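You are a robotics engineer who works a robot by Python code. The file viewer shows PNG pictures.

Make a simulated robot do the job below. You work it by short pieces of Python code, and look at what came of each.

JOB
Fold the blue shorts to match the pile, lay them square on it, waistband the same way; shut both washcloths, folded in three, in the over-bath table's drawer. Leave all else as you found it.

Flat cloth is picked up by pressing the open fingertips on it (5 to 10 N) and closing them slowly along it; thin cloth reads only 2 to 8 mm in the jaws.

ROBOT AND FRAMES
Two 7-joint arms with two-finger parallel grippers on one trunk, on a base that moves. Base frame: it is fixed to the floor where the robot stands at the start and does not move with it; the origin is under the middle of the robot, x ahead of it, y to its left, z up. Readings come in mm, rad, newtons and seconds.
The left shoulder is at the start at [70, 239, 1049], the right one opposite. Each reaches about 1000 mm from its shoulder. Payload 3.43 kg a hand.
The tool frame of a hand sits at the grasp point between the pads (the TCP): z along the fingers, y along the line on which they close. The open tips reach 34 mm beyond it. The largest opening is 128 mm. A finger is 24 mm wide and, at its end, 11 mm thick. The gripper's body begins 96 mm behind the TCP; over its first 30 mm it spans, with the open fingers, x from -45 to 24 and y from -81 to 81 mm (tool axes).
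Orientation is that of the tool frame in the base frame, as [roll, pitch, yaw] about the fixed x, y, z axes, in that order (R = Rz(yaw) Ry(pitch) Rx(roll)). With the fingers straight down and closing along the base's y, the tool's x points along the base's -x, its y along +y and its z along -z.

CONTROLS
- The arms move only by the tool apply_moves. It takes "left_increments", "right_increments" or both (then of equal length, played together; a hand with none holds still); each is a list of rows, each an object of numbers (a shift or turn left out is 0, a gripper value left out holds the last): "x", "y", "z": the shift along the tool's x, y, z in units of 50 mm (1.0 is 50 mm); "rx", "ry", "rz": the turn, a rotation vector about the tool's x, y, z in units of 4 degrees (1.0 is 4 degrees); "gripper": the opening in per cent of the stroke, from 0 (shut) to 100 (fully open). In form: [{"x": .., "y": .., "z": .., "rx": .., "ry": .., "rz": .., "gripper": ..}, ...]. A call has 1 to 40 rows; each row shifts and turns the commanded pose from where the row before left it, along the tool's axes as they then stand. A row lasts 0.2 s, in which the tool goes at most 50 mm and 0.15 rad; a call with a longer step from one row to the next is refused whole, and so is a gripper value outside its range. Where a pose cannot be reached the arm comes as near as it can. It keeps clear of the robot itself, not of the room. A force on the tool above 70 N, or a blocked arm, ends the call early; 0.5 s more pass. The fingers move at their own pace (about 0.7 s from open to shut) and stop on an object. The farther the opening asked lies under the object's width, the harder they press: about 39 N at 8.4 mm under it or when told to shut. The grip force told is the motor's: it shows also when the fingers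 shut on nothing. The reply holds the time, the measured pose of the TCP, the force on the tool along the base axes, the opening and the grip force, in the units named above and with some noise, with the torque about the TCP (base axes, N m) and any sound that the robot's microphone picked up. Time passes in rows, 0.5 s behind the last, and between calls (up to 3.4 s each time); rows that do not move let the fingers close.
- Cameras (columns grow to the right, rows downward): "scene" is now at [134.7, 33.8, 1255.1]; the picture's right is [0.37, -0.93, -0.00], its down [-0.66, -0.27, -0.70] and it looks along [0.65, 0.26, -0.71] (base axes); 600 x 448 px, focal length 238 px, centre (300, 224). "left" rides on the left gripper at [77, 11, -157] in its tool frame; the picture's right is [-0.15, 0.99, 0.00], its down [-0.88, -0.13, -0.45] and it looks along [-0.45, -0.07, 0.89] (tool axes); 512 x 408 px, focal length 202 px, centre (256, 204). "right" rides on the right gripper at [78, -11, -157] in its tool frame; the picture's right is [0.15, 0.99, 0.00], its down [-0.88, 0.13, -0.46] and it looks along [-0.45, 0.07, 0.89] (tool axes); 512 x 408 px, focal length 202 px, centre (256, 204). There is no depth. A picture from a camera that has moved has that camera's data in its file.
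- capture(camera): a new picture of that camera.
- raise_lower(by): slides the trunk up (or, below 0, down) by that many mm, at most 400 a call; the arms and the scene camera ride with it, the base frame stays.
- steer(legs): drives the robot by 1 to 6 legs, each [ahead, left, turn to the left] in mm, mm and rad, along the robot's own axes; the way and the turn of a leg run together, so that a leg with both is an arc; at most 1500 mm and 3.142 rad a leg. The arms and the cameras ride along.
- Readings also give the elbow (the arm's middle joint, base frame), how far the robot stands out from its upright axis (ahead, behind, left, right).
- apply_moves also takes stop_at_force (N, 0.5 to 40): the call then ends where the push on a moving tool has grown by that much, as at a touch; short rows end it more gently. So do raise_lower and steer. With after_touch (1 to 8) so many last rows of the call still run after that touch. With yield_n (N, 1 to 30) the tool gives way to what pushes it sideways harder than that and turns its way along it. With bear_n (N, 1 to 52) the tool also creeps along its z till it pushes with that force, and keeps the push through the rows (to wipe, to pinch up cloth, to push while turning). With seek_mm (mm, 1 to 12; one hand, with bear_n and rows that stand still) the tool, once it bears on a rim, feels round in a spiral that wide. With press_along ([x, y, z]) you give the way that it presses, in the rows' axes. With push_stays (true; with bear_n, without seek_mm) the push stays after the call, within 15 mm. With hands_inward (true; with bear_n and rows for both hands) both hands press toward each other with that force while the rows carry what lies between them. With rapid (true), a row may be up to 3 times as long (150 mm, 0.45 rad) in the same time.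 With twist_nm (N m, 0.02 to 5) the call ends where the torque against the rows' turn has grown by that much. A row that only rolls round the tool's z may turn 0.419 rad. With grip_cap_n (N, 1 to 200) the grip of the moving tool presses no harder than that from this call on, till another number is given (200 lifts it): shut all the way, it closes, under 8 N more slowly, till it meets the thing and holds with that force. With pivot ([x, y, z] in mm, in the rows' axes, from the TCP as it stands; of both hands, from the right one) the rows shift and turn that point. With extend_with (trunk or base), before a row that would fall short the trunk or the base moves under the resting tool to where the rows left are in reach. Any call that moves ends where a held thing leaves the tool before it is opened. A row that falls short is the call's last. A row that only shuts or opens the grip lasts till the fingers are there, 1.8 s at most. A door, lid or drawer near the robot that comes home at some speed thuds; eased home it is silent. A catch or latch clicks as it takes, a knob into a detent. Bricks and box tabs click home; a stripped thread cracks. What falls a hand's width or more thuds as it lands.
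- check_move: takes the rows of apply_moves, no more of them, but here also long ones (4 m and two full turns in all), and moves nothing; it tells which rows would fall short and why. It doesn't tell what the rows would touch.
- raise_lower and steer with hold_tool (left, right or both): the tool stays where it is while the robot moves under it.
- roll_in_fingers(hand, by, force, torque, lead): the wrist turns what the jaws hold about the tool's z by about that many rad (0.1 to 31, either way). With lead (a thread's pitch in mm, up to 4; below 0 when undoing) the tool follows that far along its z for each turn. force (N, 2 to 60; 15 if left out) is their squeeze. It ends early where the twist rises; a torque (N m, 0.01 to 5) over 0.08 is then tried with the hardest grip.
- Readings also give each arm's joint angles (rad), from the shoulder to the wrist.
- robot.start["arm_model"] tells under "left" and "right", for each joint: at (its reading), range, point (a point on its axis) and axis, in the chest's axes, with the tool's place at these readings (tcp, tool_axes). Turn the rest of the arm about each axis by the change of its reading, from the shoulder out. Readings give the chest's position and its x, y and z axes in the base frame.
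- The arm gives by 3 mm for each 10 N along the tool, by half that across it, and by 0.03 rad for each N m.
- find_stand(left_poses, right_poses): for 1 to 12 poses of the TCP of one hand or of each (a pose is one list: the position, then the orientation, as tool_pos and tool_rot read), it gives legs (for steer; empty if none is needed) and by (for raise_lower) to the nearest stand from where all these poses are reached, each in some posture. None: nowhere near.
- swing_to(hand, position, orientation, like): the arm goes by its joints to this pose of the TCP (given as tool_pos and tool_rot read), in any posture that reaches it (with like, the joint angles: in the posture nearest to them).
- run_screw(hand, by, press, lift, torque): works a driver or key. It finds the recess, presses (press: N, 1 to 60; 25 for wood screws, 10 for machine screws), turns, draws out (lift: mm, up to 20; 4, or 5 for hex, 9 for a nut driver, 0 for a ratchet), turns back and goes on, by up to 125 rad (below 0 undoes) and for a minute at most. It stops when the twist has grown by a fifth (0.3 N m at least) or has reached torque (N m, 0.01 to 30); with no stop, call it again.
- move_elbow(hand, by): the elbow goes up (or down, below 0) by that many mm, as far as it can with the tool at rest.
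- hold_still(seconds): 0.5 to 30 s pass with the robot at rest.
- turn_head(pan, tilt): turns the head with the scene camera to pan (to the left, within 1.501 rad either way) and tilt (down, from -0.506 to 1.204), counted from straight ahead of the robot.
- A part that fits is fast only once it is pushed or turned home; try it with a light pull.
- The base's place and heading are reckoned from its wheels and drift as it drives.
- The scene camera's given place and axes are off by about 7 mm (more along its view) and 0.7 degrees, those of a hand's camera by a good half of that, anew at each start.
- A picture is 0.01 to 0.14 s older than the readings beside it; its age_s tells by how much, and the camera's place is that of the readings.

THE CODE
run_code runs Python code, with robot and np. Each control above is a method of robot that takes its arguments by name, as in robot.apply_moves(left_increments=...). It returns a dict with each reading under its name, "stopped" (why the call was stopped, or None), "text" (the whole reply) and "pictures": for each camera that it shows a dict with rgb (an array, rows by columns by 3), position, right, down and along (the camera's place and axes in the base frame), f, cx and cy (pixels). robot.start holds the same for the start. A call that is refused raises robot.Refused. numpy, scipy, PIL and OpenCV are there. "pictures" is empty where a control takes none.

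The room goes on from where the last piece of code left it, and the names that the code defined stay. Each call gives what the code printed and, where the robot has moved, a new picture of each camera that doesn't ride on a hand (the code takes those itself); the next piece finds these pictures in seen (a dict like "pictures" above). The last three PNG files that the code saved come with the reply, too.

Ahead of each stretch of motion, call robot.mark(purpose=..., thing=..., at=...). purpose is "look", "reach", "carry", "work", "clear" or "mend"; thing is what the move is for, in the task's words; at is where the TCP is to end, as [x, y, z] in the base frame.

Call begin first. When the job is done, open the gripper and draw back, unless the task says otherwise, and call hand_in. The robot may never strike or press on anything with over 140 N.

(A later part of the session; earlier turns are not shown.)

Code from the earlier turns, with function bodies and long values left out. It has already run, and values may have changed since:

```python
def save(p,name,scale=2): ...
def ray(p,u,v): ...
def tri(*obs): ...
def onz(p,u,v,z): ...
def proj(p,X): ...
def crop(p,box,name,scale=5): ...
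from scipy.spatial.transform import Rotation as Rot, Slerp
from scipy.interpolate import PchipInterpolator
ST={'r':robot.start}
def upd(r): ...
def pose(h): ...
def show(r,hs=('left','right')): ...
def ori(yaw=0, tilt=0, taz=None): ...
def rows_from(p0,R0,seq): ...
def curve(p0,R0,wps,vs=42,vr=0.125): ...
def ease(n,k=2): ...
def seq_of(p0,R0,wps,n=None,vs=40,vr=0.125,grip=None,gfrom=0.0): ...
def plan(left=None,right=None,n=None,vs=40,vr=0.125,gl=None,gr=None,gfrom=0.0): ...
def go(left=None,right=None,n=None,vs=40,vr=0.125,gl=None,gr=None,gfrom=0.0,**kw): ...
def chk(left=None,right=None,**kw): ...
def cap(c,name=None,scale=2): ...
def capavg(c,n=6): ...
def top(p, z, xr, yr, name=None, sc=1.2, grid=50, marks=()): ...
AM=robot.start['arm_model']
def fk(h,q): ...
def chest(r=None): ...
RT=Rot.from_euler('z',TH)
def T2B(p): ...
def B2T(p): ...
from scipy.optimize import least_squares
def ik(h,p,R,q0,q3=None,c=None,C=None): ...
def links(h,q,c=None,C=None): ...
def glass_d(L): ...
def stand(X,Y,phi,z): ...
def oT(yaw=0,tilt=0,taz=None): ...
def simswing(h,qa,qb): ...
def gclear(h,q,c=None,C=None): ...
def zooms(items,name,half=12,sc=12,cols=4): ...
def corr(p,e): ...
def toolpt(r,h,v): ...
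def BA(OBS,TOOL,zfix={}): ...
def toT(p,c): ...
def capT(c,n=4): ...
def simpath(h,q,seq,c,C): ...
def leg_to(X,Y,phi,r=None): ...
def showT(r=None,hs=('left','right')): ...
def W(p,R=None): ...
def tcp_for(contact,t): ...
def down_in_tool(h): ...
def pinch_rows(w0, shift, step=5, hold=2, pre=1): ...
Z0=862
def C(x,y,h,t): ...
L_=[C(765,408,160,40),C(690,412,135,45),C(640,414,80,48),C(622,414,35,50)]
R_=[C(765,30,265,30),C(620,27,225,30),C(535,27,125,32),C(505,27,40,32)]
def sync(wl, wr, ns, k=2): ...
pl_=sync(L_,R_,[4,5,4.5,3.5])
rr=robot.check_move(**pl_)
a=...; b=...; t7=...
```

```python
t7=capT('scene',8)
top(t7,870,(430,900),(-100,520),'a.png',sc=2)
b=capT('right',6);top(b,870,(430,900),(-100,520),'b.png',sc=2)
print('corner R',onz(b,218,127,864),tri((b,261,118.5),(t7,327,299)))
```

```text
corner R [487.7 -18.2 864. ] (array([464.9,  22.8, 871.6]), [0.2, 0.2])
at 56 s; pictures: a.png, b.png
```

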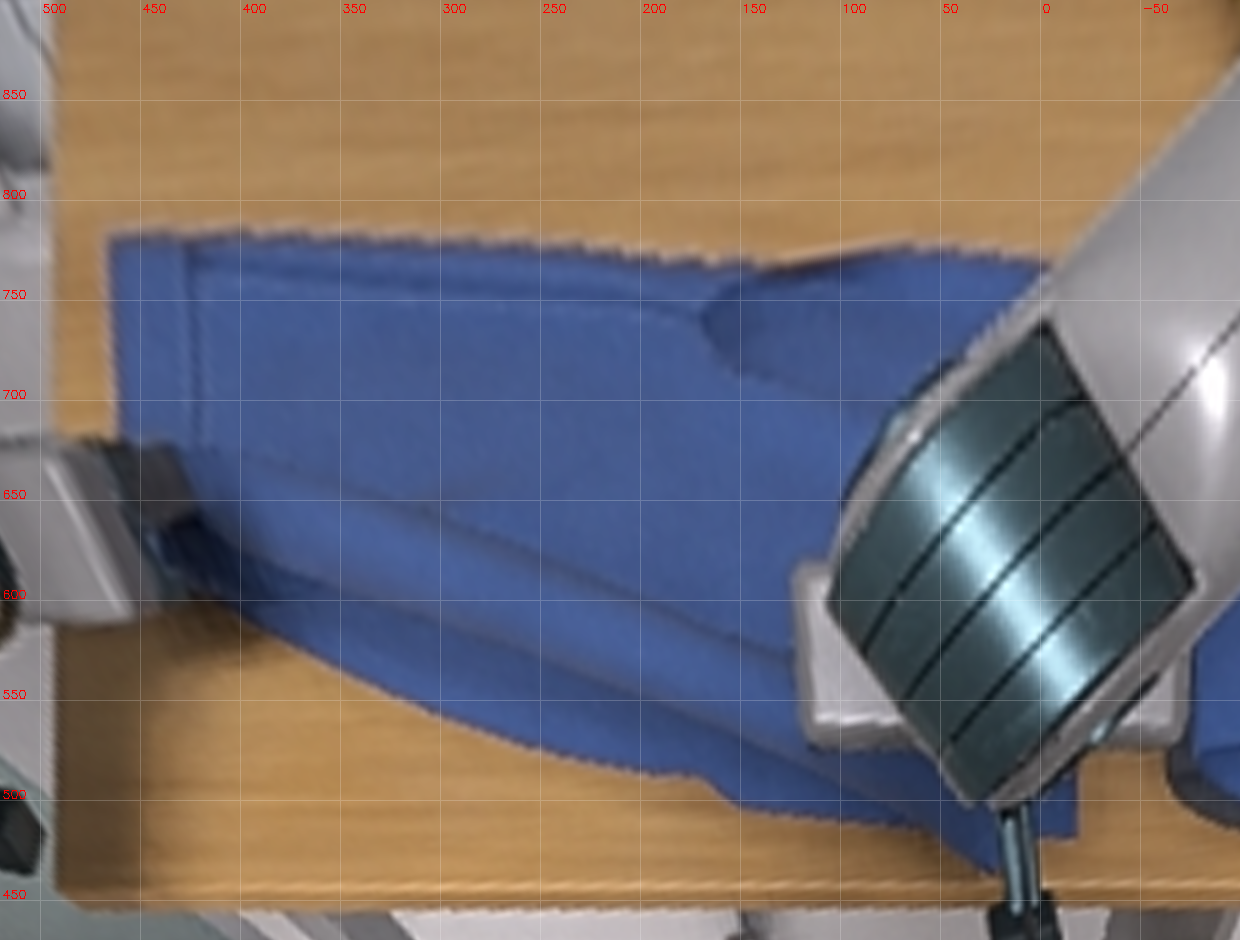

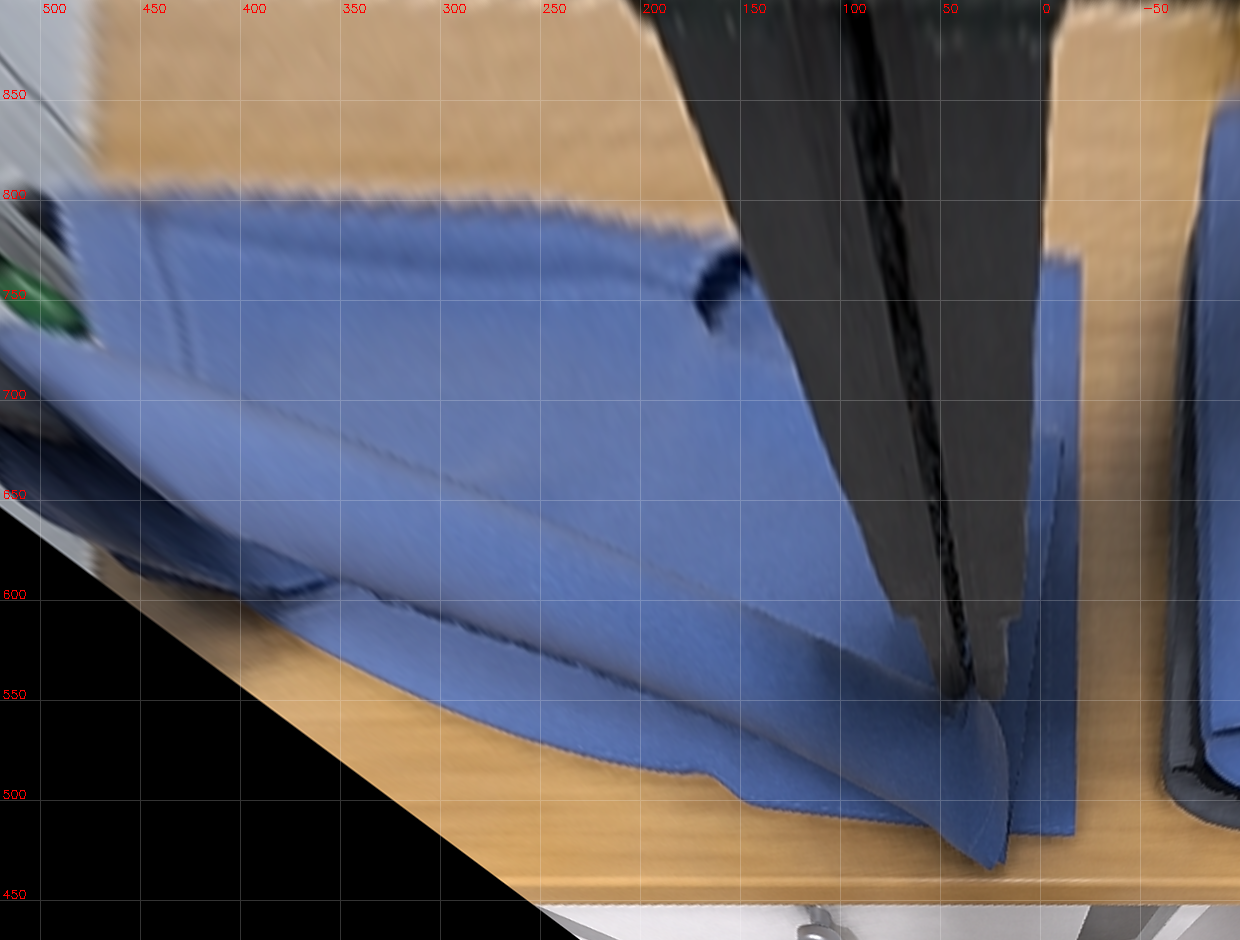

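```python
qr=np.array(ST['r']['right_joint angles']);ql=np.array(ST['r']['left_joint angles'])
for X,Y,ph,cz in((0,7,15,1200),(-100,7,15,1200),(0,7,0,1200),(-50,60,0,1200)):
    c2,C2=stand(X,Y,ph,cz);print('stand',X,Y,ph)
    for q3 in(-1.5,-1.0,-0.6):
        s_=''
        for w in (C(820,30,255,72),C(530,25,45,78)):
            q,e=ik('right',w[0],w[1],np.array([0.8,0.6,q3,2.0,-2.0,1.0,-1.5]),q3,c2,C2);s_+=' %s %.0f %s |'%(q.round(2),e,B2T(links('right',q,c2,C2)[1]).round())
        print(q3,s_)
    for (q,e) in simpath('left',ql,[C(820,412,150,72),C(640,414,45,78)],c2,C2): print('  L',q.round(2),round(e),glass_d(links('left',q,c2,C2)),B2T(links('left',q,c2,C2)[1]).round())
```

```text
stand 0 7 15
-1.5  [ 1.54  0.57 -1.5   1.91 -2.83  1.62 -1.62] 0 [ 545. -307. 1191.] | [ 1.41  0.43 -1.95  2.47 -2.86  2.01 -1.01] 82 [ 547. -253. 1125.] |
-1.0  [ 1.32  0.53 -1.13  1.9  -2.86  1.67 -1.91] 19 [ 539. -296. 1119.] | [ 1.14  0.55 -1.52  2.5  -2.86  2.01 -1.38] 104 [ 514. -306. 1041.] |
-0.6  [ 1.17  0.48 -0.86  1.91 -2.86  1.67 -2.13] 37 [ 529. -284. 1070.] | [ 0.9   0.55 -1.17  2.51 -2.86  2.01 -1.68] 121 [ 474. -320.  973.] |
  L [ 0.78  0.27 -0.34  1.56  0.37 -0.96  0.14] 0 106 [280. 436. 929.]
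  L [ 0.23  0.41 -0.21  2.03  0.3  -0.77  0.2 ] 0 108 [ 78. 446. 824.]
stand -100 7 15
-1.5  [ 1.54  0.52 -1.5   1.57 -2.83  1.34 -1.71] 0 [ 449. -286. 1193.] | [ 1.42  0.41 -1.93  2.24 -2.86  2.01 -1.05] 52 [ 449. -244. 1131.] |
-1.0  [ 1.34  0.48 -1.11  1.56 -2.86  1.39 -2.02] 18 [ 444. -275. 1126.] | [ 1.22  0.5  -1.56  2.27 -2.86  2.01 -1.37] 80 [ 428. -283. 1067.] |
-0.6  [ 1.21  0.43 -0.84  1.56 -2.86  1.4  -2.25] 36 [ 436. -262. 1083.] | [ 0.95  0.57 -1.14  2.32 -2.86  1.9  -1.74] 106 [ 384. -327.  993.] |
  L [ 0.99  0.16 -0.38  1.09  0.42 -0.74  0.03] 0 111 [248. 405. 994.]
  L [ 0.44  0.32 -0.28  1.73  0.31 -0.7   0.13] 0 108 [ 67. 430. 845.]
stand 0 7 0
-1.5  [ 1.54  0.23 -1.5   1.67 -2.84  1.47 -1.68] 0 [ 491. -299. 1190.] | [ 1.45  0.1  -2.    2.29 -2.86  2.01 -1.  ] 56 [ 491. -245. 1135.] |
-1.0  [ 1.36  0.2  -1.18  1.66 -2.86  1.51 -1.98] 22 [ 486. -288. 1124.] | [ 1.27  0.2  -1.7   2.31 -2.86  2.01 -1.31] 82 [ 472. -288. 1070.] |
-0.6  [ 1.24  0.16 -0.94  1.66 -2.86  1.52 -2.21] 41 [ 477. -275. 1081.] | [ 1.07  0.26 -1.4   2.35 -2.86  2.01 -1.62] 107 [ 440. -312. 1002.] |
  L [ 0.58  0.53 -0.1   1.78  0.4  -1.04  0.22] 0 101 [297. 460. 909.]
  L [-0.06  0.52  0.14  2.18  0.3  -0.76  0.27] 0 108 [ 77. 461. 829.]
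stand -50 60 0
-1.5  [ 1.54  0.31 -1.5   1.58 -2.82  1.3  -1.73] 0 [ 434. -280. 1191.] | [ 1.45  0.21 -1.98  2.26 -2.86  2.01 -1.05] 53 [ 437. -239. 1137.] |
-1.0  [ 1.33  0.27 -1.12  1.56 -2.86  1.36 -2.07] 18 [ 429. -265. 1116.] | [ 1.23  0.32 -1.61  2.29 -2.86  1.99 -1.42] 83 [ 410. -285. 1063.] |
-0.6  [ 1.2   0.21 -0.85  1.56 -2.86  1.37 -2.33] 36 [ 420. -246. 1069.] | [ 0.04  0.13 -0.32  2.33 -2.86  0.99 -3.  ] 107 [  65. -227.  776.] |
  L [ 0.69  0.42 -0.19  1.65  0.29 -1.02  0.24] 0 99 [292. 468. 918.]
  L [ 0.09  0.45 -0.03  2.11  0.15 -0.82  0.34] 0 108 [ 86. 484. 820.]
at 56 s; pictures: none, as the robot has not moved
```

```python
def Cy(x,y,h,t,psi):
    R=ori(psi,t);return (T2B(np.array([x,y,Z0+h])-R.apply([12,0,34])),RT*R)
def interp(h,wps,n=6):
    out=[];p0,R0=pose(h)
    for p,R in wps:
        sl_=Slerp([0,1],Rot.concatenate([R0,R]))
        out+=[(p0+(p-p0)*t,sl_(t)) for t in np.linspace(0,1,n+1)[1:]];p0,R0=p,R
    return out
c2,C2=chest()
for t in(65,75):
  for psi in(20,35,50):
    o=simpath('right',qr,interp('right',[Cy(680,30,215,50,psi/2),Cy(820,30,255,t-5,psi),Cy(640,27,200,t,psi),Cy(530,25,45,t,psi)]),c2,C2)
    Q=np.array([x[0] for x in o]);print(t,psi,Q.min(0).round(2),Q.max(0).round(2),Q[-1].round(2),B2T(links('right',Q[-1])[1]).round())
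```

```text
65 20 [ 1.35  0.47 -2.1   1.91 -3.24  1.08 -1.76] [ 1.89  0.77 -1.77  2.61 -2.17  1.97 -0.95] [ 1.35  0.52 -2.1   2.6  -3.24  1.97 -1.2 ] [ 542. -289. 1099.]
65 35 [ 1.22  0.48 -1.94  1.86 -3.37  0.77 -2.09] [ 1.89  0.93 -1.74  2.61 -2.18  1.71 -0.97] [ 1.22  0.81 -1.94  2.61 -3.37  1.5  -1.51] [ 492. -408. 1080.]
65 50 [ 1.11  0.49 -1.86  1.74 -3.28  0.49 -2.67] [ 1.89  1.08 -1.68  2.55 -1.79  1.69 -0.99] [ 1.11  1.04 -1.74  2.55 -3.28  0.97 -1.75] [ 435. -487. 1086.]
75 20 [ 1.24  0.47 -2.17  1.99 -3.57  1.09 -1.59] [ 1.89  0.78 -1.77  2.59 -2.17  2.04 -0.95] [ 1.24  0.51 -2.17  2.55 -3.57  2.04 -1.27] [ 528. -291. 1057.]
75 35 [ 1.06  0.48 -1.94  1.94 -3.7   0.72 -1.84] [ 1.89  0.96 -1.72  2.59 -2.18  1.71 -0.97] [ 1.06  0.84 -1.94  2.57 -3.7   1.46 -1.52] [ 465. -423. 1039.]
75 50 [ 0.84  0.49 -1.87  1.81 -3.61  0.32 -2.3 ] [ 1.89  1.12 -1.53  2.51 -2.19  1.69 -0.99] [ 0.84  1.07 -1.58  2.5  -3.61  0.87 -1.67] [ 395. -505. 1041.]
at 56 s; pictures: none, as the robot has not moved
```

```python
for X,Y,ph,cz in((0,7,15,1200),(-30,7,0,1200),(-30,7,0,1100)):
  c2,C2=stand(X,Y,ph,cz);print(X,Y,ph,cz)
  for t,psi in((70,35),(70,45),(70,55)):
    for q3 in(-1.3,-1.0,-0.7):
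        s_=''
        for w in (Cy(820,30,255,t-10,psi),Cy(530,25,45,t,psi)):
            q,e=ik('right',w[0],w[1],np.array([0.8,0.9,q3,2.2,-2.0,1.0,-2.0]),q3,c2,C2);s_+=' %s %.0f %s |'%(q.round(2),e,B2T(links('right',q,c2,C2)[1]).round())
        print(t,psi,q3,s_)
```

```text
0 7 15 1200
70 35 -1.3  [ 1.5   0.81 -1.3   1.84 -2.26  0.99 -2.33] 0 [ 508. -406. 1187.] | [ 0.78  0.91 -1.17  2.51 -2.86  1.18 -2.05] 61 [ 414. -462. 1006.] |
70 35 -1.0  [ 1.3   0.75 -1.    1.84 -2.3   1.14 -2.48] 0 [ 511. -386. 1128.] | [ 0.47  0.83 -0.85  2.51 -2.86  1.15 -2.29] 53 [ 358. -458.  938.] |
70 35 -0.7  [ 1.12  0.63 -0.7   1.84 -2.37  1.3  -2.64] 0 [ 510. -348. 1067.] | [ 0.15  0.63 -0.5   2.51 -2.86  1.11 -2.63] 40 [ 267. -417.  852.] |
70 45 -1.3  [ 1.5   0.85 -1.3   1.76 -2.03  0.83 -2.63] 0 [ 500. -420. 1188.] | [ 0.74  1.   -1.16  2.51 -2.86  0.96 -2.15] 42 [ 391. -494. 1020.] |
70 45 -1.0  [ 1.3   0.79 -1.    1.76 -2.07  0.99 -2.73] 0 [ 504. -402. 1133.] | [ 0.45  0.92 -0.87  2.51 -2.86  0.97 -2.34] 31 [ 347. -487.  958.] |
70 45 -0.7  [ 1.13  0.68 -0.7   1.76 -2.15  1.18 -2.86] 0 [ 506. -368. 1076.] | [ 0.19  0.77 -0.6   2.51 -2.86  0.97 -2.57] 17 [ 286. -460.  890.] |
70 55 -1.3  [ 1.5   0.86 -1.3   1.66 -1.72  0.75 -3.  ] 1 [ 497. -425. 1189.] | [ 0.73  1.08 -1.19  2.46 -2.86  0.69 -2.24] 25 [ 377. -518. 1039.] |
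70 55 -1.0  [ 1.32  0.81 -1.01  1.68 -1.84  0.92 -3.  ] 5 [ 501. -410. 1138.] | [ 0.47  1.02 -0.93  2.46 -2.86  0.72 -2.37] 13 [ 343. -513.  989.] |
70 55 -0.7  [ 1.16  0.72 -0.75  1.71 -1.97  1.09 -3.  ] 13 [ 503. -383. 1090.] | [ 0.25  0.91 -0.7   2.48 -2.85  0.76 -2.53] 0 [ 301. -498.  935.] |
-30 7 0 1200
70 35 -1.3  [ 1.51  0.4  -1.3   1.47 -2.16  0.88 -2.57] 0 [ 444. -370. 1184.] | [ 0.81  0.62 -1.19  2.33 -2.86  1.1  -2.25] 37 [ 311. -457.  956.] |
70 35 -1.0  [ 1.34  0.32 -1.    1.47 -2.27  1.05 -2.73] 0 [ 444. -344. 1122.] | [ 0.53  0.52 -0.9   2.33 -2.86  1.11 -2.54] 27 [ 250. -422.  879.] |
70 35 -0.7  [ 1.19  0.2  -0.7   1.47 -2.41  1.23 -2.91] 0 [ 440. -297. 1066.] | [ 0.28  0.32 -0.63  2.34 -2.86  1.14 -2.88] 17 [ 177. -348.  811.] |
70 45 -1.3  [ 1.51  0.42 -1.3   1.38 -1.87  0.77 -2.92] 0 [ 441. -378. 1187.] | [ 0.8   0.69 -1.22  2.29 -2.86  0.86 -2.33] 16 [ 296. -483.  965.] |
70 45 -1.0  [ 1.35  0.35 -1.    1.39 -2.02  0.96 -3.  ] 1 [ 442. -355. 1130.] | [ 0.57  0.6  -0.98  2.3  -2.86  0.91 -2.54] 4 [ 250. -454.  899.] |
70 45 -0.7  [ 1.24  0.27 -0.78  1.43 -2.2   1.12 -3.  ] 12 [ 440. -325. 1086.] | [ 0.35  0.44 -0.7   2.31 -2.76  1.   -2.87] 0 [ 197. -395.  836.] |
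70 55 -1.3  [ 1.53  0.44 -1.34  1.39 -1.78  0.72 -3.  ] 26 [ 438. -386. 1192.] | [ 0.86  0.76 -1.3   2.24 -2.83  0.62 -2.37] 0 [ 295. -504.  989.] |
70 55 -1.0  [ 1.39  0.39 -1.1   1.41 -1.94  0.88 -3.  ] 31 [ 440. -371. 1144.] | [ 0.63  0.68 -1.    2.24 -2.62  0.72 -2.72] 0 [ 257. -480.  926.] |
70 55 -0.7  [ 1.28  0.33 -0.89  1.43 -2.08  1.02 -3.  ] 39 [ 439. -349. 1104.] | [ 0.43  0.54 -0.73  2.24 -2.48  0.87 -3.  ] 2 [ 218. -435.  867.] |
-30 7 0 1100
70 35 -1.3  [ 1.68  0.37 -1.3   1.39 -1.99  0.94 -2.63] 0 [ 444. -359. 1154.] | [ 1.07  0.59 -1.28  2.46 -2.86  1.32 -2.04] 14 [ 370. -444.  930.] |
70 35 -1.0  [ 1.51  0.3  -1.    1.39 -2.14  1.13 -2.75] 0 [ 454. -334. 1096.] | [ 0.8   0.49 -0.99  2.47 -2.86  1.38 -2.32] 9 [ 330. -411.  842.] |
70 35 -0.7  [ 1.37  0.18 -0.7   1.39 -2.32  1.31 -2.9 ] 0 [ 459. -290. 1043.] | [ 0.55  0.3  -0.7   2.47 -2.86  1.45 -2.67] 6 [ 276. -339.  759.] |
70 45 -1.3  [ 1.68  0.39 -1.3   1.3  -1.72  0.86 -2.96] 0 [ 442. -366. 1153.] | [ 1.06  0.69 -1.3   2.43 -2.85  1.04 -2.11] 0 [ 348. -482.  939.] |
70 45 -1.0  [ 1.53  0.33 -1.01  1.31 -1.91  1.05 -3.  ] 2 [ 452. -345. 1100.] | [ 0.82  0.6  -1.    2.43 -2.75  1.12 -2.39] 0 [ 318. -453.  862.] |
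70 45 -0.7  [ 1.41  0.24 -0.76  1.35 -2.11  1.21 -3.  ] 12 [ 456. -314. 1056.] | [ 0.59  0.43 -0.7   2.43 -2.66  1.26 -2.71] 0 [ 280. -391.  784.] |
70 55 -1.3  [ 1.68  0.41 -1.32  1.33 -1.67  0.81 -3.  ] 29 [ 438. -376. 1152.] | [ 1.1   0.77 -1.3   2.35 -2.65  0.76 -2.3 ] 0 [ 334. -509.  958.] |
70 55 -1.0  [ 1.54  0.37 -1.07  1.34 -1.84  0.97 -3.  ] 33 [ 447. -360. 1106.] | [ 0.86  0.69 -1.    2.35 -2.5   0.88 -2.58] 0 [ 312. -485.  887.] |
70 55 -0.7  [ 1.44  0.3  -0.85  1.36 -1.99  1.12 -3.  ] 40 [ 452. -337. 1067.] | [ 0.64  0.53 -0.7   2.35 -2.4   1.07 -2.84] 0 [ 285. -433.  812.] |
at 56 s; pictures: none, as the robot has not moved
```

```python
Lu=[Cy(648,412,80,58,0),Cy(720,412,135,66,0),Cy(818,411,152,72,0)]
Ru=[Cy(540,28,110,36,3),Cy(660,28,215,45,8),Cy(818,29,258,52,12)]
Ld=[Cy(720,412,130,74,0),Cy(665,413,85,74,0),Cy(648,413,50,74,0)]
Rd=[Cy(690,27,222,54,14),Cy(605,25,130,55,15),Cy(575,24,60,55,15)]
print(robot.check_move(**sync(Lu+Ld,Ru+Rd,[3,4.5,4.5,4,4,3]))['text'])
o=simpath('right',qr,interp('right',Ru+Rd),*chest());Q=np.array([x[0] for x in o]);print(Q.min(0).round(2),Q.max(0).round(2),Q[-1].round(2))
o=simpath('left',ql,interp('left',Lu+Ld),*chest());print(min(glass_d(links('left',x[0])) for x in o),np.min([gclear('left',x[0]) for x in o],0))
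```

```text
every row is in reach
[ 1.53  0.44 -1.97  1.81 -2.81  1.25 -1.79] [ 1.89  0.7  -1.72  2.51 -2.09  1.77 -0.88] [ 1.53  0.57 -1.97  2.51 -2.81  1.77 -1.14]
106 [  9.05224755 876.12525012]
at 56 s; pictures: scene
```

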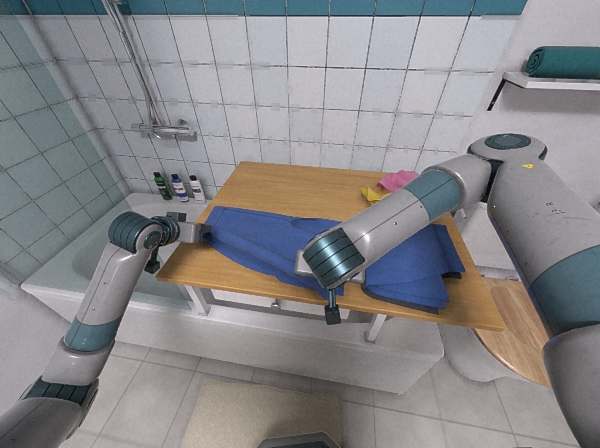

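```python
Lu=[Cy(648,412,80,58,4),Cy(720,412,135,66,8),Cy(818,411,152,72,8)]
robot.mark(purpose='mend',thing='blue shorts, roll the fold back to the centre seam',at=list(Ru[-1][0]))
r=upd(robot.apply_moves(**sync(Lu,Ru,[3.2,4.5,4.5])));showT()
t7=capT('scene');crop(t7,(130,100,400,330),'c.png',4);a=capT('left');b=capT('right');save(a,'a.png');save(b,'b.png')
```

```text
t 59.7 stopped None
left [ 790.9  408.1 1037.1] z [ 0.94  0.13 -0.3 ] y [-0.14  0.99  0.  ] F [4.  0.7 0. ] w 5.5 g 27.1 elb [289. 421. 920.] q [ 0.77  0.22 -0.37  1.63  0.14 -1.05  0.32]
right [ 800.2   24.7 1148.5] z [ 0.77  0.16 -0.62] y [-0.2   0.98 -0.  ] F [-1.2  0.9 -0.1] w 2.6 g 38.8 elb [ 525. -340. 1301.] q [ 1.87  0.65 -1.73  1.82 -2.22  1.26 -1.78]
base [0.3 6.7] 14.9 chest z 1199.0 head [-0.099, 0.723] glass 139
at 63 s; pictures: scene, c.png, a.png, b.png
```

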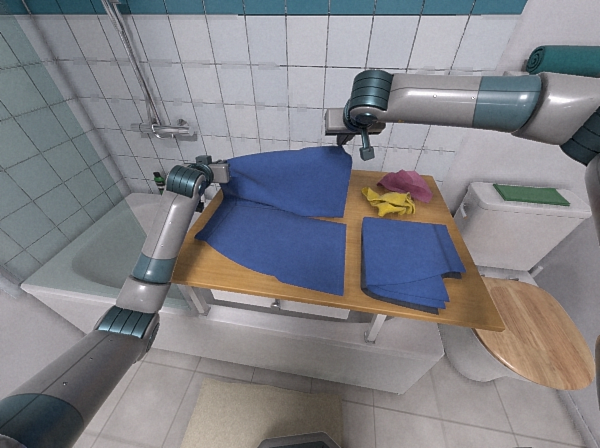

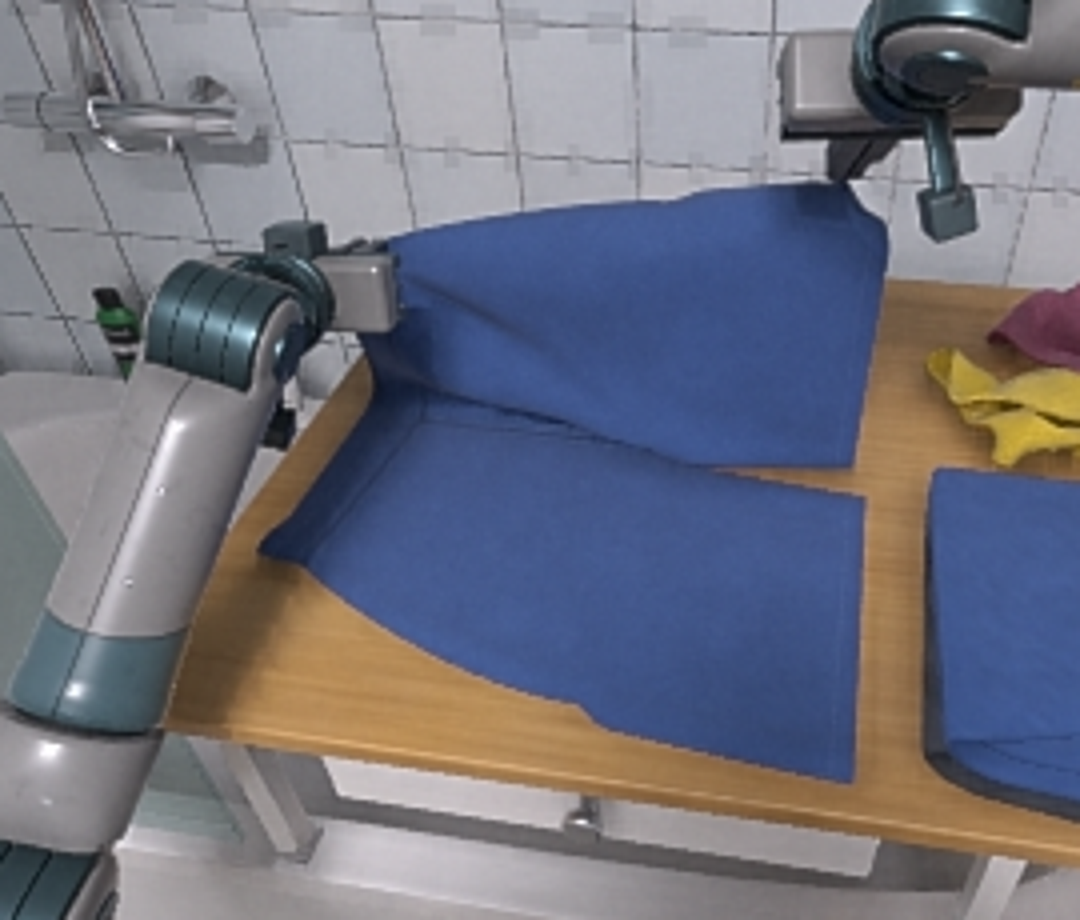

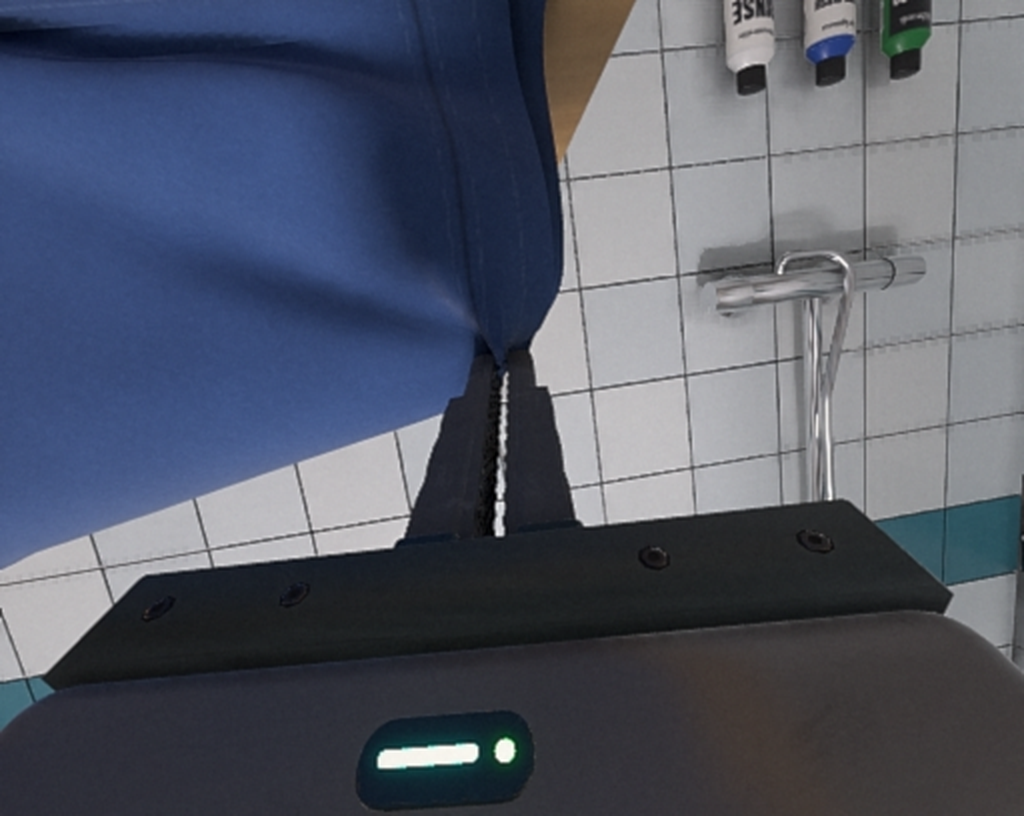

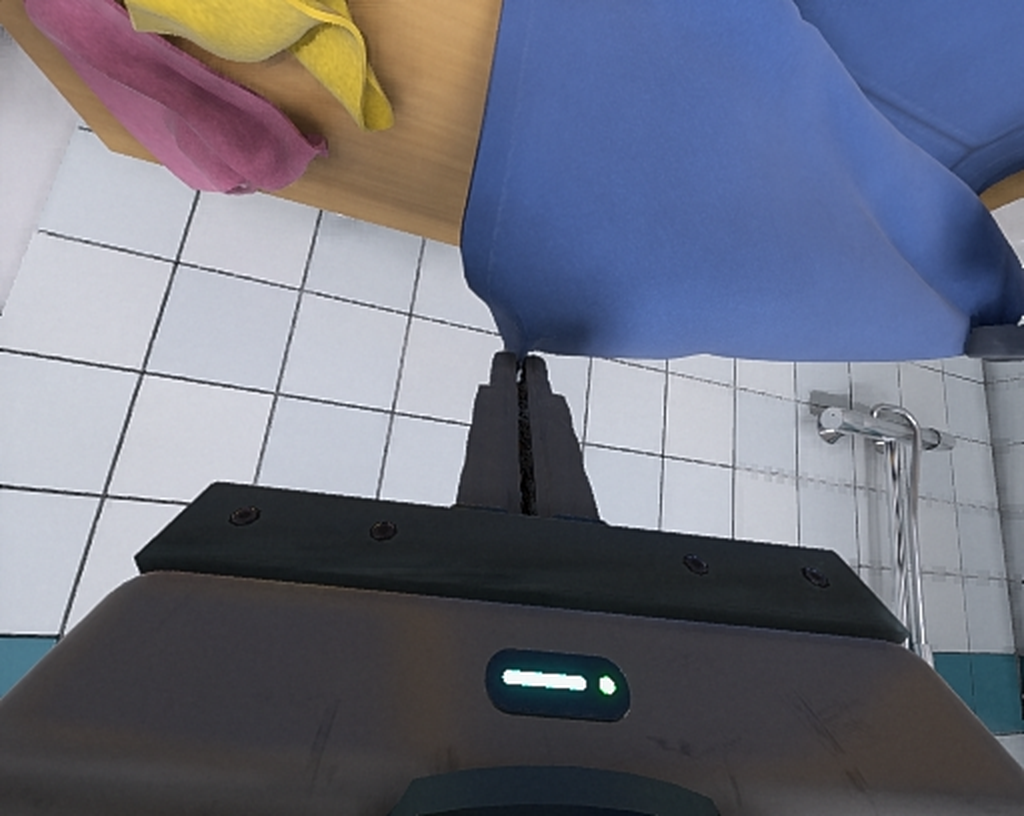

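```python
Ld=[Cy(725,412,137,75,8),Cy(668,413,90,76,8),Cy(645,413,50,76,8)]
Rd=[Cy(690,27,228,54,14),Cy(602,25,138,55,15),Cy(568,24,60,55,15)]
robot.mark(purpose='work',thing='blue shorts, lay far leg on near leg',at=list(Rd[-1][0]))
pl_=sync(Ld,Rd,[4.5,4.5,3.5]);rr=robot.check_move(**pl_);print(rr['text'])
if 'every row' in rr['text']:
    r=upd(robot.apply_moves(**pl_));showT()
    t7=capT('scene',6);top(t7,872,(430,900),(-100,520),'c.png',sc=2);a=capT('left');b=capT('right');save(a,'a.png');save(b,'b.png')
```

```text
right hand would fall short: row 12, 13 (row 12: joint 4 at its end (1 is at the shoulder); short by 21.0 mm and 0.0 rad; the last pose is in reach with the trunk moved by 50.0 mm; with extend_with the robot looks for a place from which the rows are in reach)
at 63 s; pictures: scene
```

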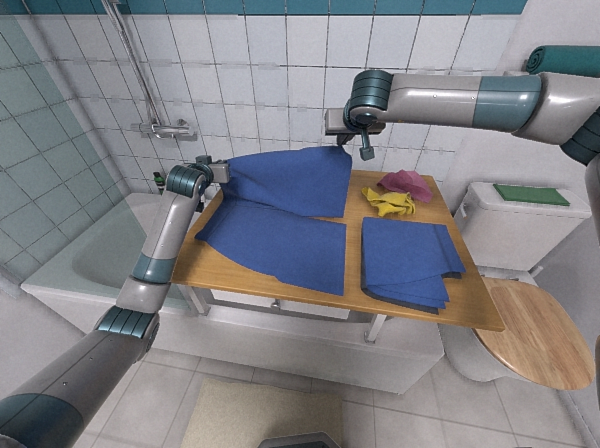

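```python
r=upd(robot.steer(legs=[leg_to(-70,7,15)]))
Ld=[Cy(700,412,122,75,8),Cy(664,413,85,76,8),Cy(645,413,50,76,8)]
Rd=[Cy(670,27,215,54,14),Cy(600,25,135,55,15),Cy(568,24,60,55,15)]
pl_=sync(Ld,Rd,[3,4,3.5]);rr=robot.check_move(**pl_);print(rr['text'])
if 'every row' in rr['text']:
    r=upd(robot.apply_moves(**pl_));showT()
    t7=capT('scene',6);top(t7,872,(430,900),(-100,520),'c.png',sc=2);a=capT('left');b=capT('right');save(a,'a.png');save(b,'b.png')
```

```text
every row is in reach
t 68.0 stopped None
left [614.3 408.8 931.9] z [ 0.96  0.13 -0.25] y [-0.14  0.99 -0.  ] F [4.9 0.6 0.5] w 5.5 g 27.4 elb [ 89. 421. 834.] q [ 0.4   0.3  -0.32  1.88  0.04 -0.88  0.37]
right [547.8  18.8 951.8] z [ 0.79  0.21 -0.58] y [-0.26  0.97  0.  ] F [-0.2  2.5  1.1] w 2.6 g 38.6 elb [ 466. -340. 1175.] q [ 1.53  0.66 -1.91  2.36 -2.8   1.58 -1.28]
base [-72.    8.7] 15.2 chest z 1200.7 head [-0.099, 0.723] glass 125
at 68 s; pictures: scene, c.png, a.png, b.png
```

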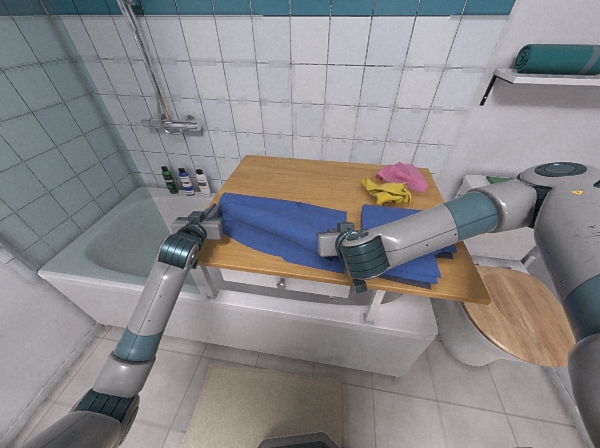

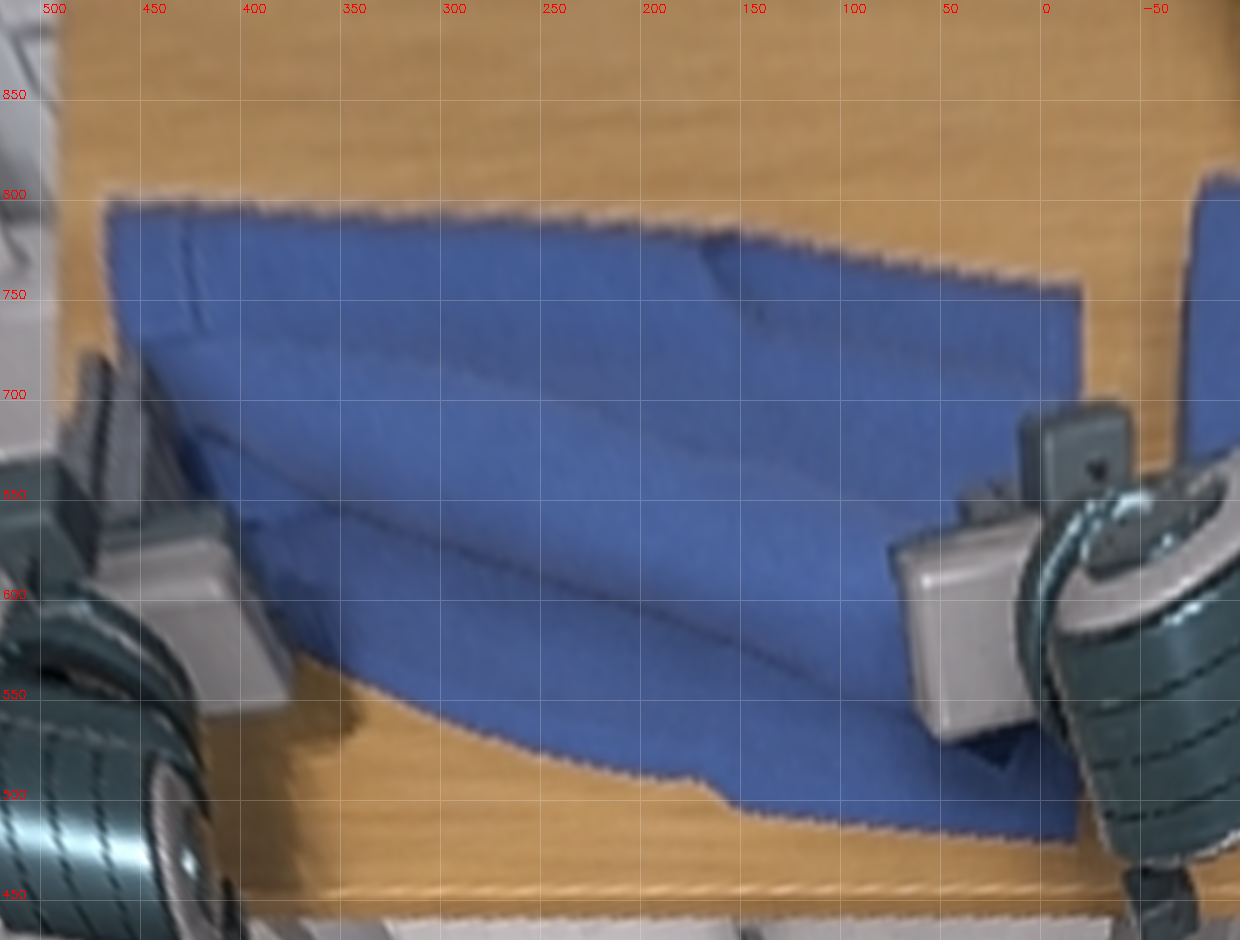

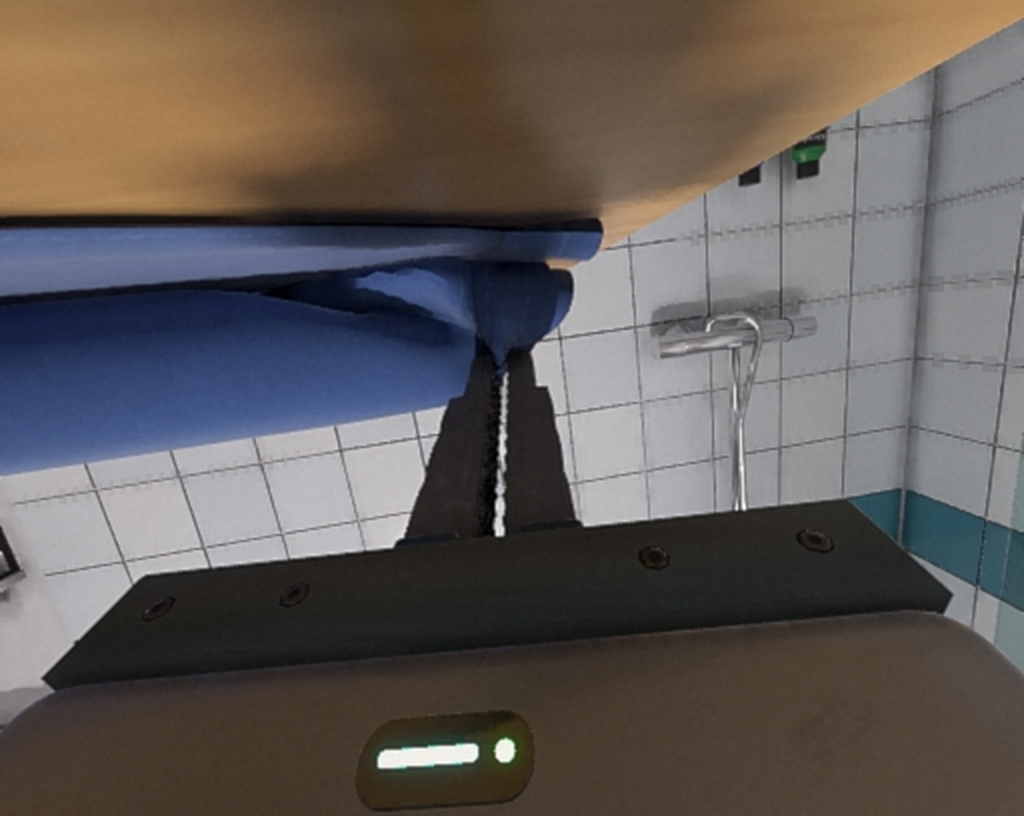

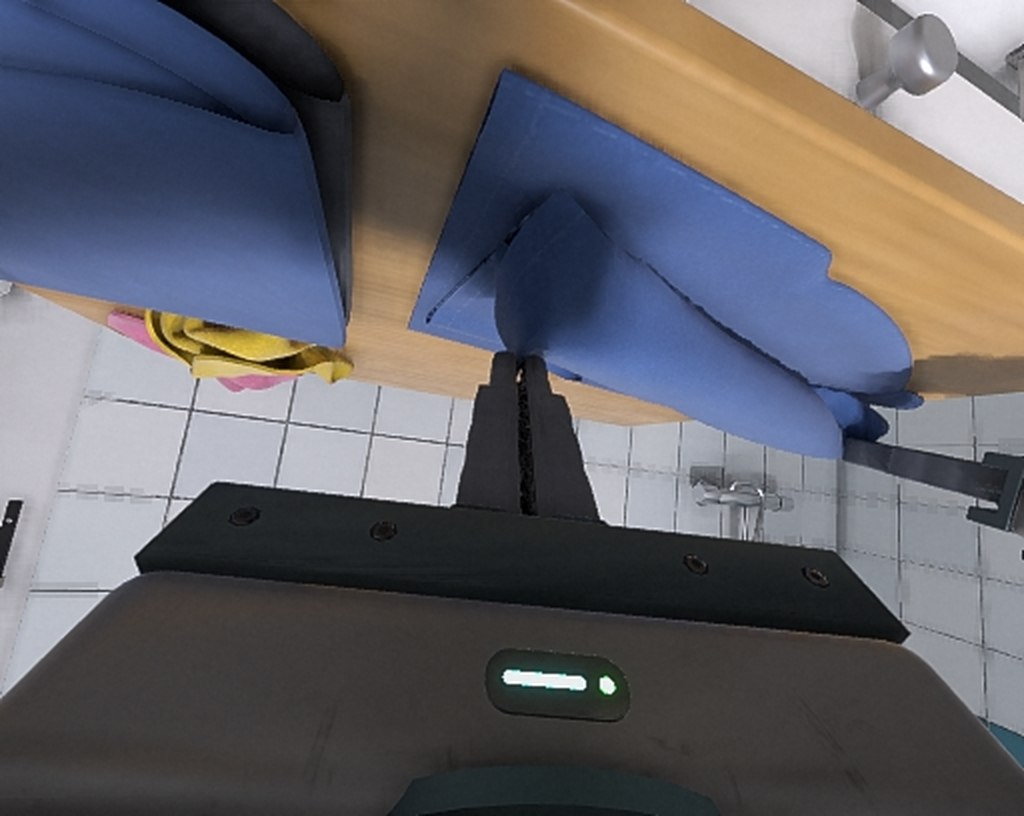

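```python
print('nose',tri((b,279,95),(t7,*proj(t7,[515,18,872]))),'top inner corner',onz(b,214,161,868),'bottom',onz(b,205,164.5,865),onz(b,252,34,865))
qr=np.array(ST['r']['right_joint angles']);RIDGE=np.array([0.988,0,-0.156])
def search(tip,c,C,q0):
    rg=np.array(AM['right']['range']);lo=rg[:,0]+0.1;hi=rg[:,1]-0.1
    def f(q):
        p,R,_,_=fk('right',q);RTm=RT.inv().as_matrix()@C@R;pt=RT.inv().apply(C@p+c)+RTm@[12,0,34]
        d=RTm@RIDGE;y=RTm[:,1]
        return list(pt-tip)+[100*(d[0]-0.0),50*d[1],15*np.arctan2(-y[0],y[1]),*(1.0*(q-q0))]
    s_=least_squares(f,np.clip(q0,lo+.01,hi-.01),bounds=(lo,hi));q=s_.x
    p,R,_,_=fk('right',q);RTm=RT.inv().as_matrix()@C@R
    return q,(RTm@RIDGE).round(2),RTm[:,2].round(2),RTm[:,1].round(2),B2T(links('right',q,c,C)[1]).round()
for st in((-72,9,15,1200),(-72,9,15,1080),(-72,9,0,1200),(-72,100,0,1100)):
    c2,C2=stand(*st);print(st,*search(np.array([585,24,Z0+74]),c2,C2,np.array([0.6,0.7,-0.9,2.3,-2.6,1,-2.5])))
```

```text
nose (array([518.7,  17.1, 869.6]), [1.5, 1.5]) top inner corner [723.5  -6.8 868. ] bottom [764.3 -18.3 865. ] [486.7 -18.2 865. ]
(-72, 9, 15, 1200) [ 0.0807456   0.5959835  -0.3899871   2.05384656 -2.76234     0.11159532
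 -2.90197   ] [-0.01  0.01 -1.  ] [0.67 0.73 0.16] [-0.74  0.67  0.02] [ 172. -413.  842.]
(-72, 9, 15, 1080) [ 0.18756243  0.47554509 -0.23513062  2.30801216 -2.76234     0.56919782
 -2.90197   ] [-0.01  0.   -1.  ] [0.73 0.67 0.15] [-0.68  0.73  0.01] [ 204. -362.  709.]
(-72, 9, 0, 1200) [ 0.37075934  0.45908197 -0.73450686  1.89732563 -2.76234     0.11089841
 -2.90197   ] [-0.01  0.01 -1.  ] [0.69 0.71 0.16] [-0.72  0.69  0.02] [ 161. -402.  842.]
(-72, 100, 0, 1100) [ 0.29765776  0.4509075  -0.42937918  2.18002331 -2.76234     0.46725495
 -2.90197   ] [-0.01  0.01 -1.  ] [0.8  0.57 0.15] [-0.58  0.81  0.01] [ 139. -315.  735.]
at 68 s; pictures: none, as the robot has not moved
```

```python
Lp=[Cy(668,412,95,76,8),Cy(715,411,130,76,8),Cy(772,410,150,76,8),Cy(705,412,124,77,8),Cy(662,413,86,78,8),Cy(641,413,52,78,8)]
Rp=[Cy(610,24,150,55,15),Cy(700,25,225,54,14),Cy(803,25,256,53,13),Cy(702,22,208,54,14),Cy(646,20,134,55,15),Cy(622,19,58,55,15)]
robot.mark(purpose='mend',thing='blue shorts, set the top leg square on the lower one',at=list(Rp[-1][0]))
p1=sync(Lp[:3],Rp[:3],[3,3.5,3.5]);print(robot.check_move(**p1)['text'])
r=upd(robot.apply_moves(**p1))
p2=sync(Lp[3:],Rp[3:],[4,3.5,3.5]);rr=robot.check_move(**p2);print(rr['text'])
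if 'every row' in rr['text']:
    r=upd(robot.apply_moves(**p2));showT()
    t7=capT('scene',6);top(t7,872,(430,900),(-100,520),'c.png',sc=2);a=capT('left');b=capT('right');save(a,'a.png');save(b,'b.png')
```

```text
every row is in reach
every row is in reach
t 74.5 stopped None
left [610.4 407.8 932.8] z [ 0.97  0.14 -0.21] y [-0.14  0.99  0.  ] F [4.8 1.  0.5] w 5.5 g 27.9 elb [ 80. 417. 829.] q [ 0.38  0.3  -0.31  1.89  0.01 -0.83  0.38]
right [601.3  13.8 949.2] z [ 0.79  0.21 -0.57] y [-0.25  0.97 -0.  ] F [-0.9  1.2  1.5] w 2.6 g 39.7 elb [ 460. -358. 1178.] q [ 1.54  0.7  -1.89  2.22 -2.79  1.42 -1.37]
base [-72.    8.7] 15.2 chest z 1200.3 head [-0.099, 0.723] glass 126
at 75 s; pictures: scene, c.png, a.png, b.png
```

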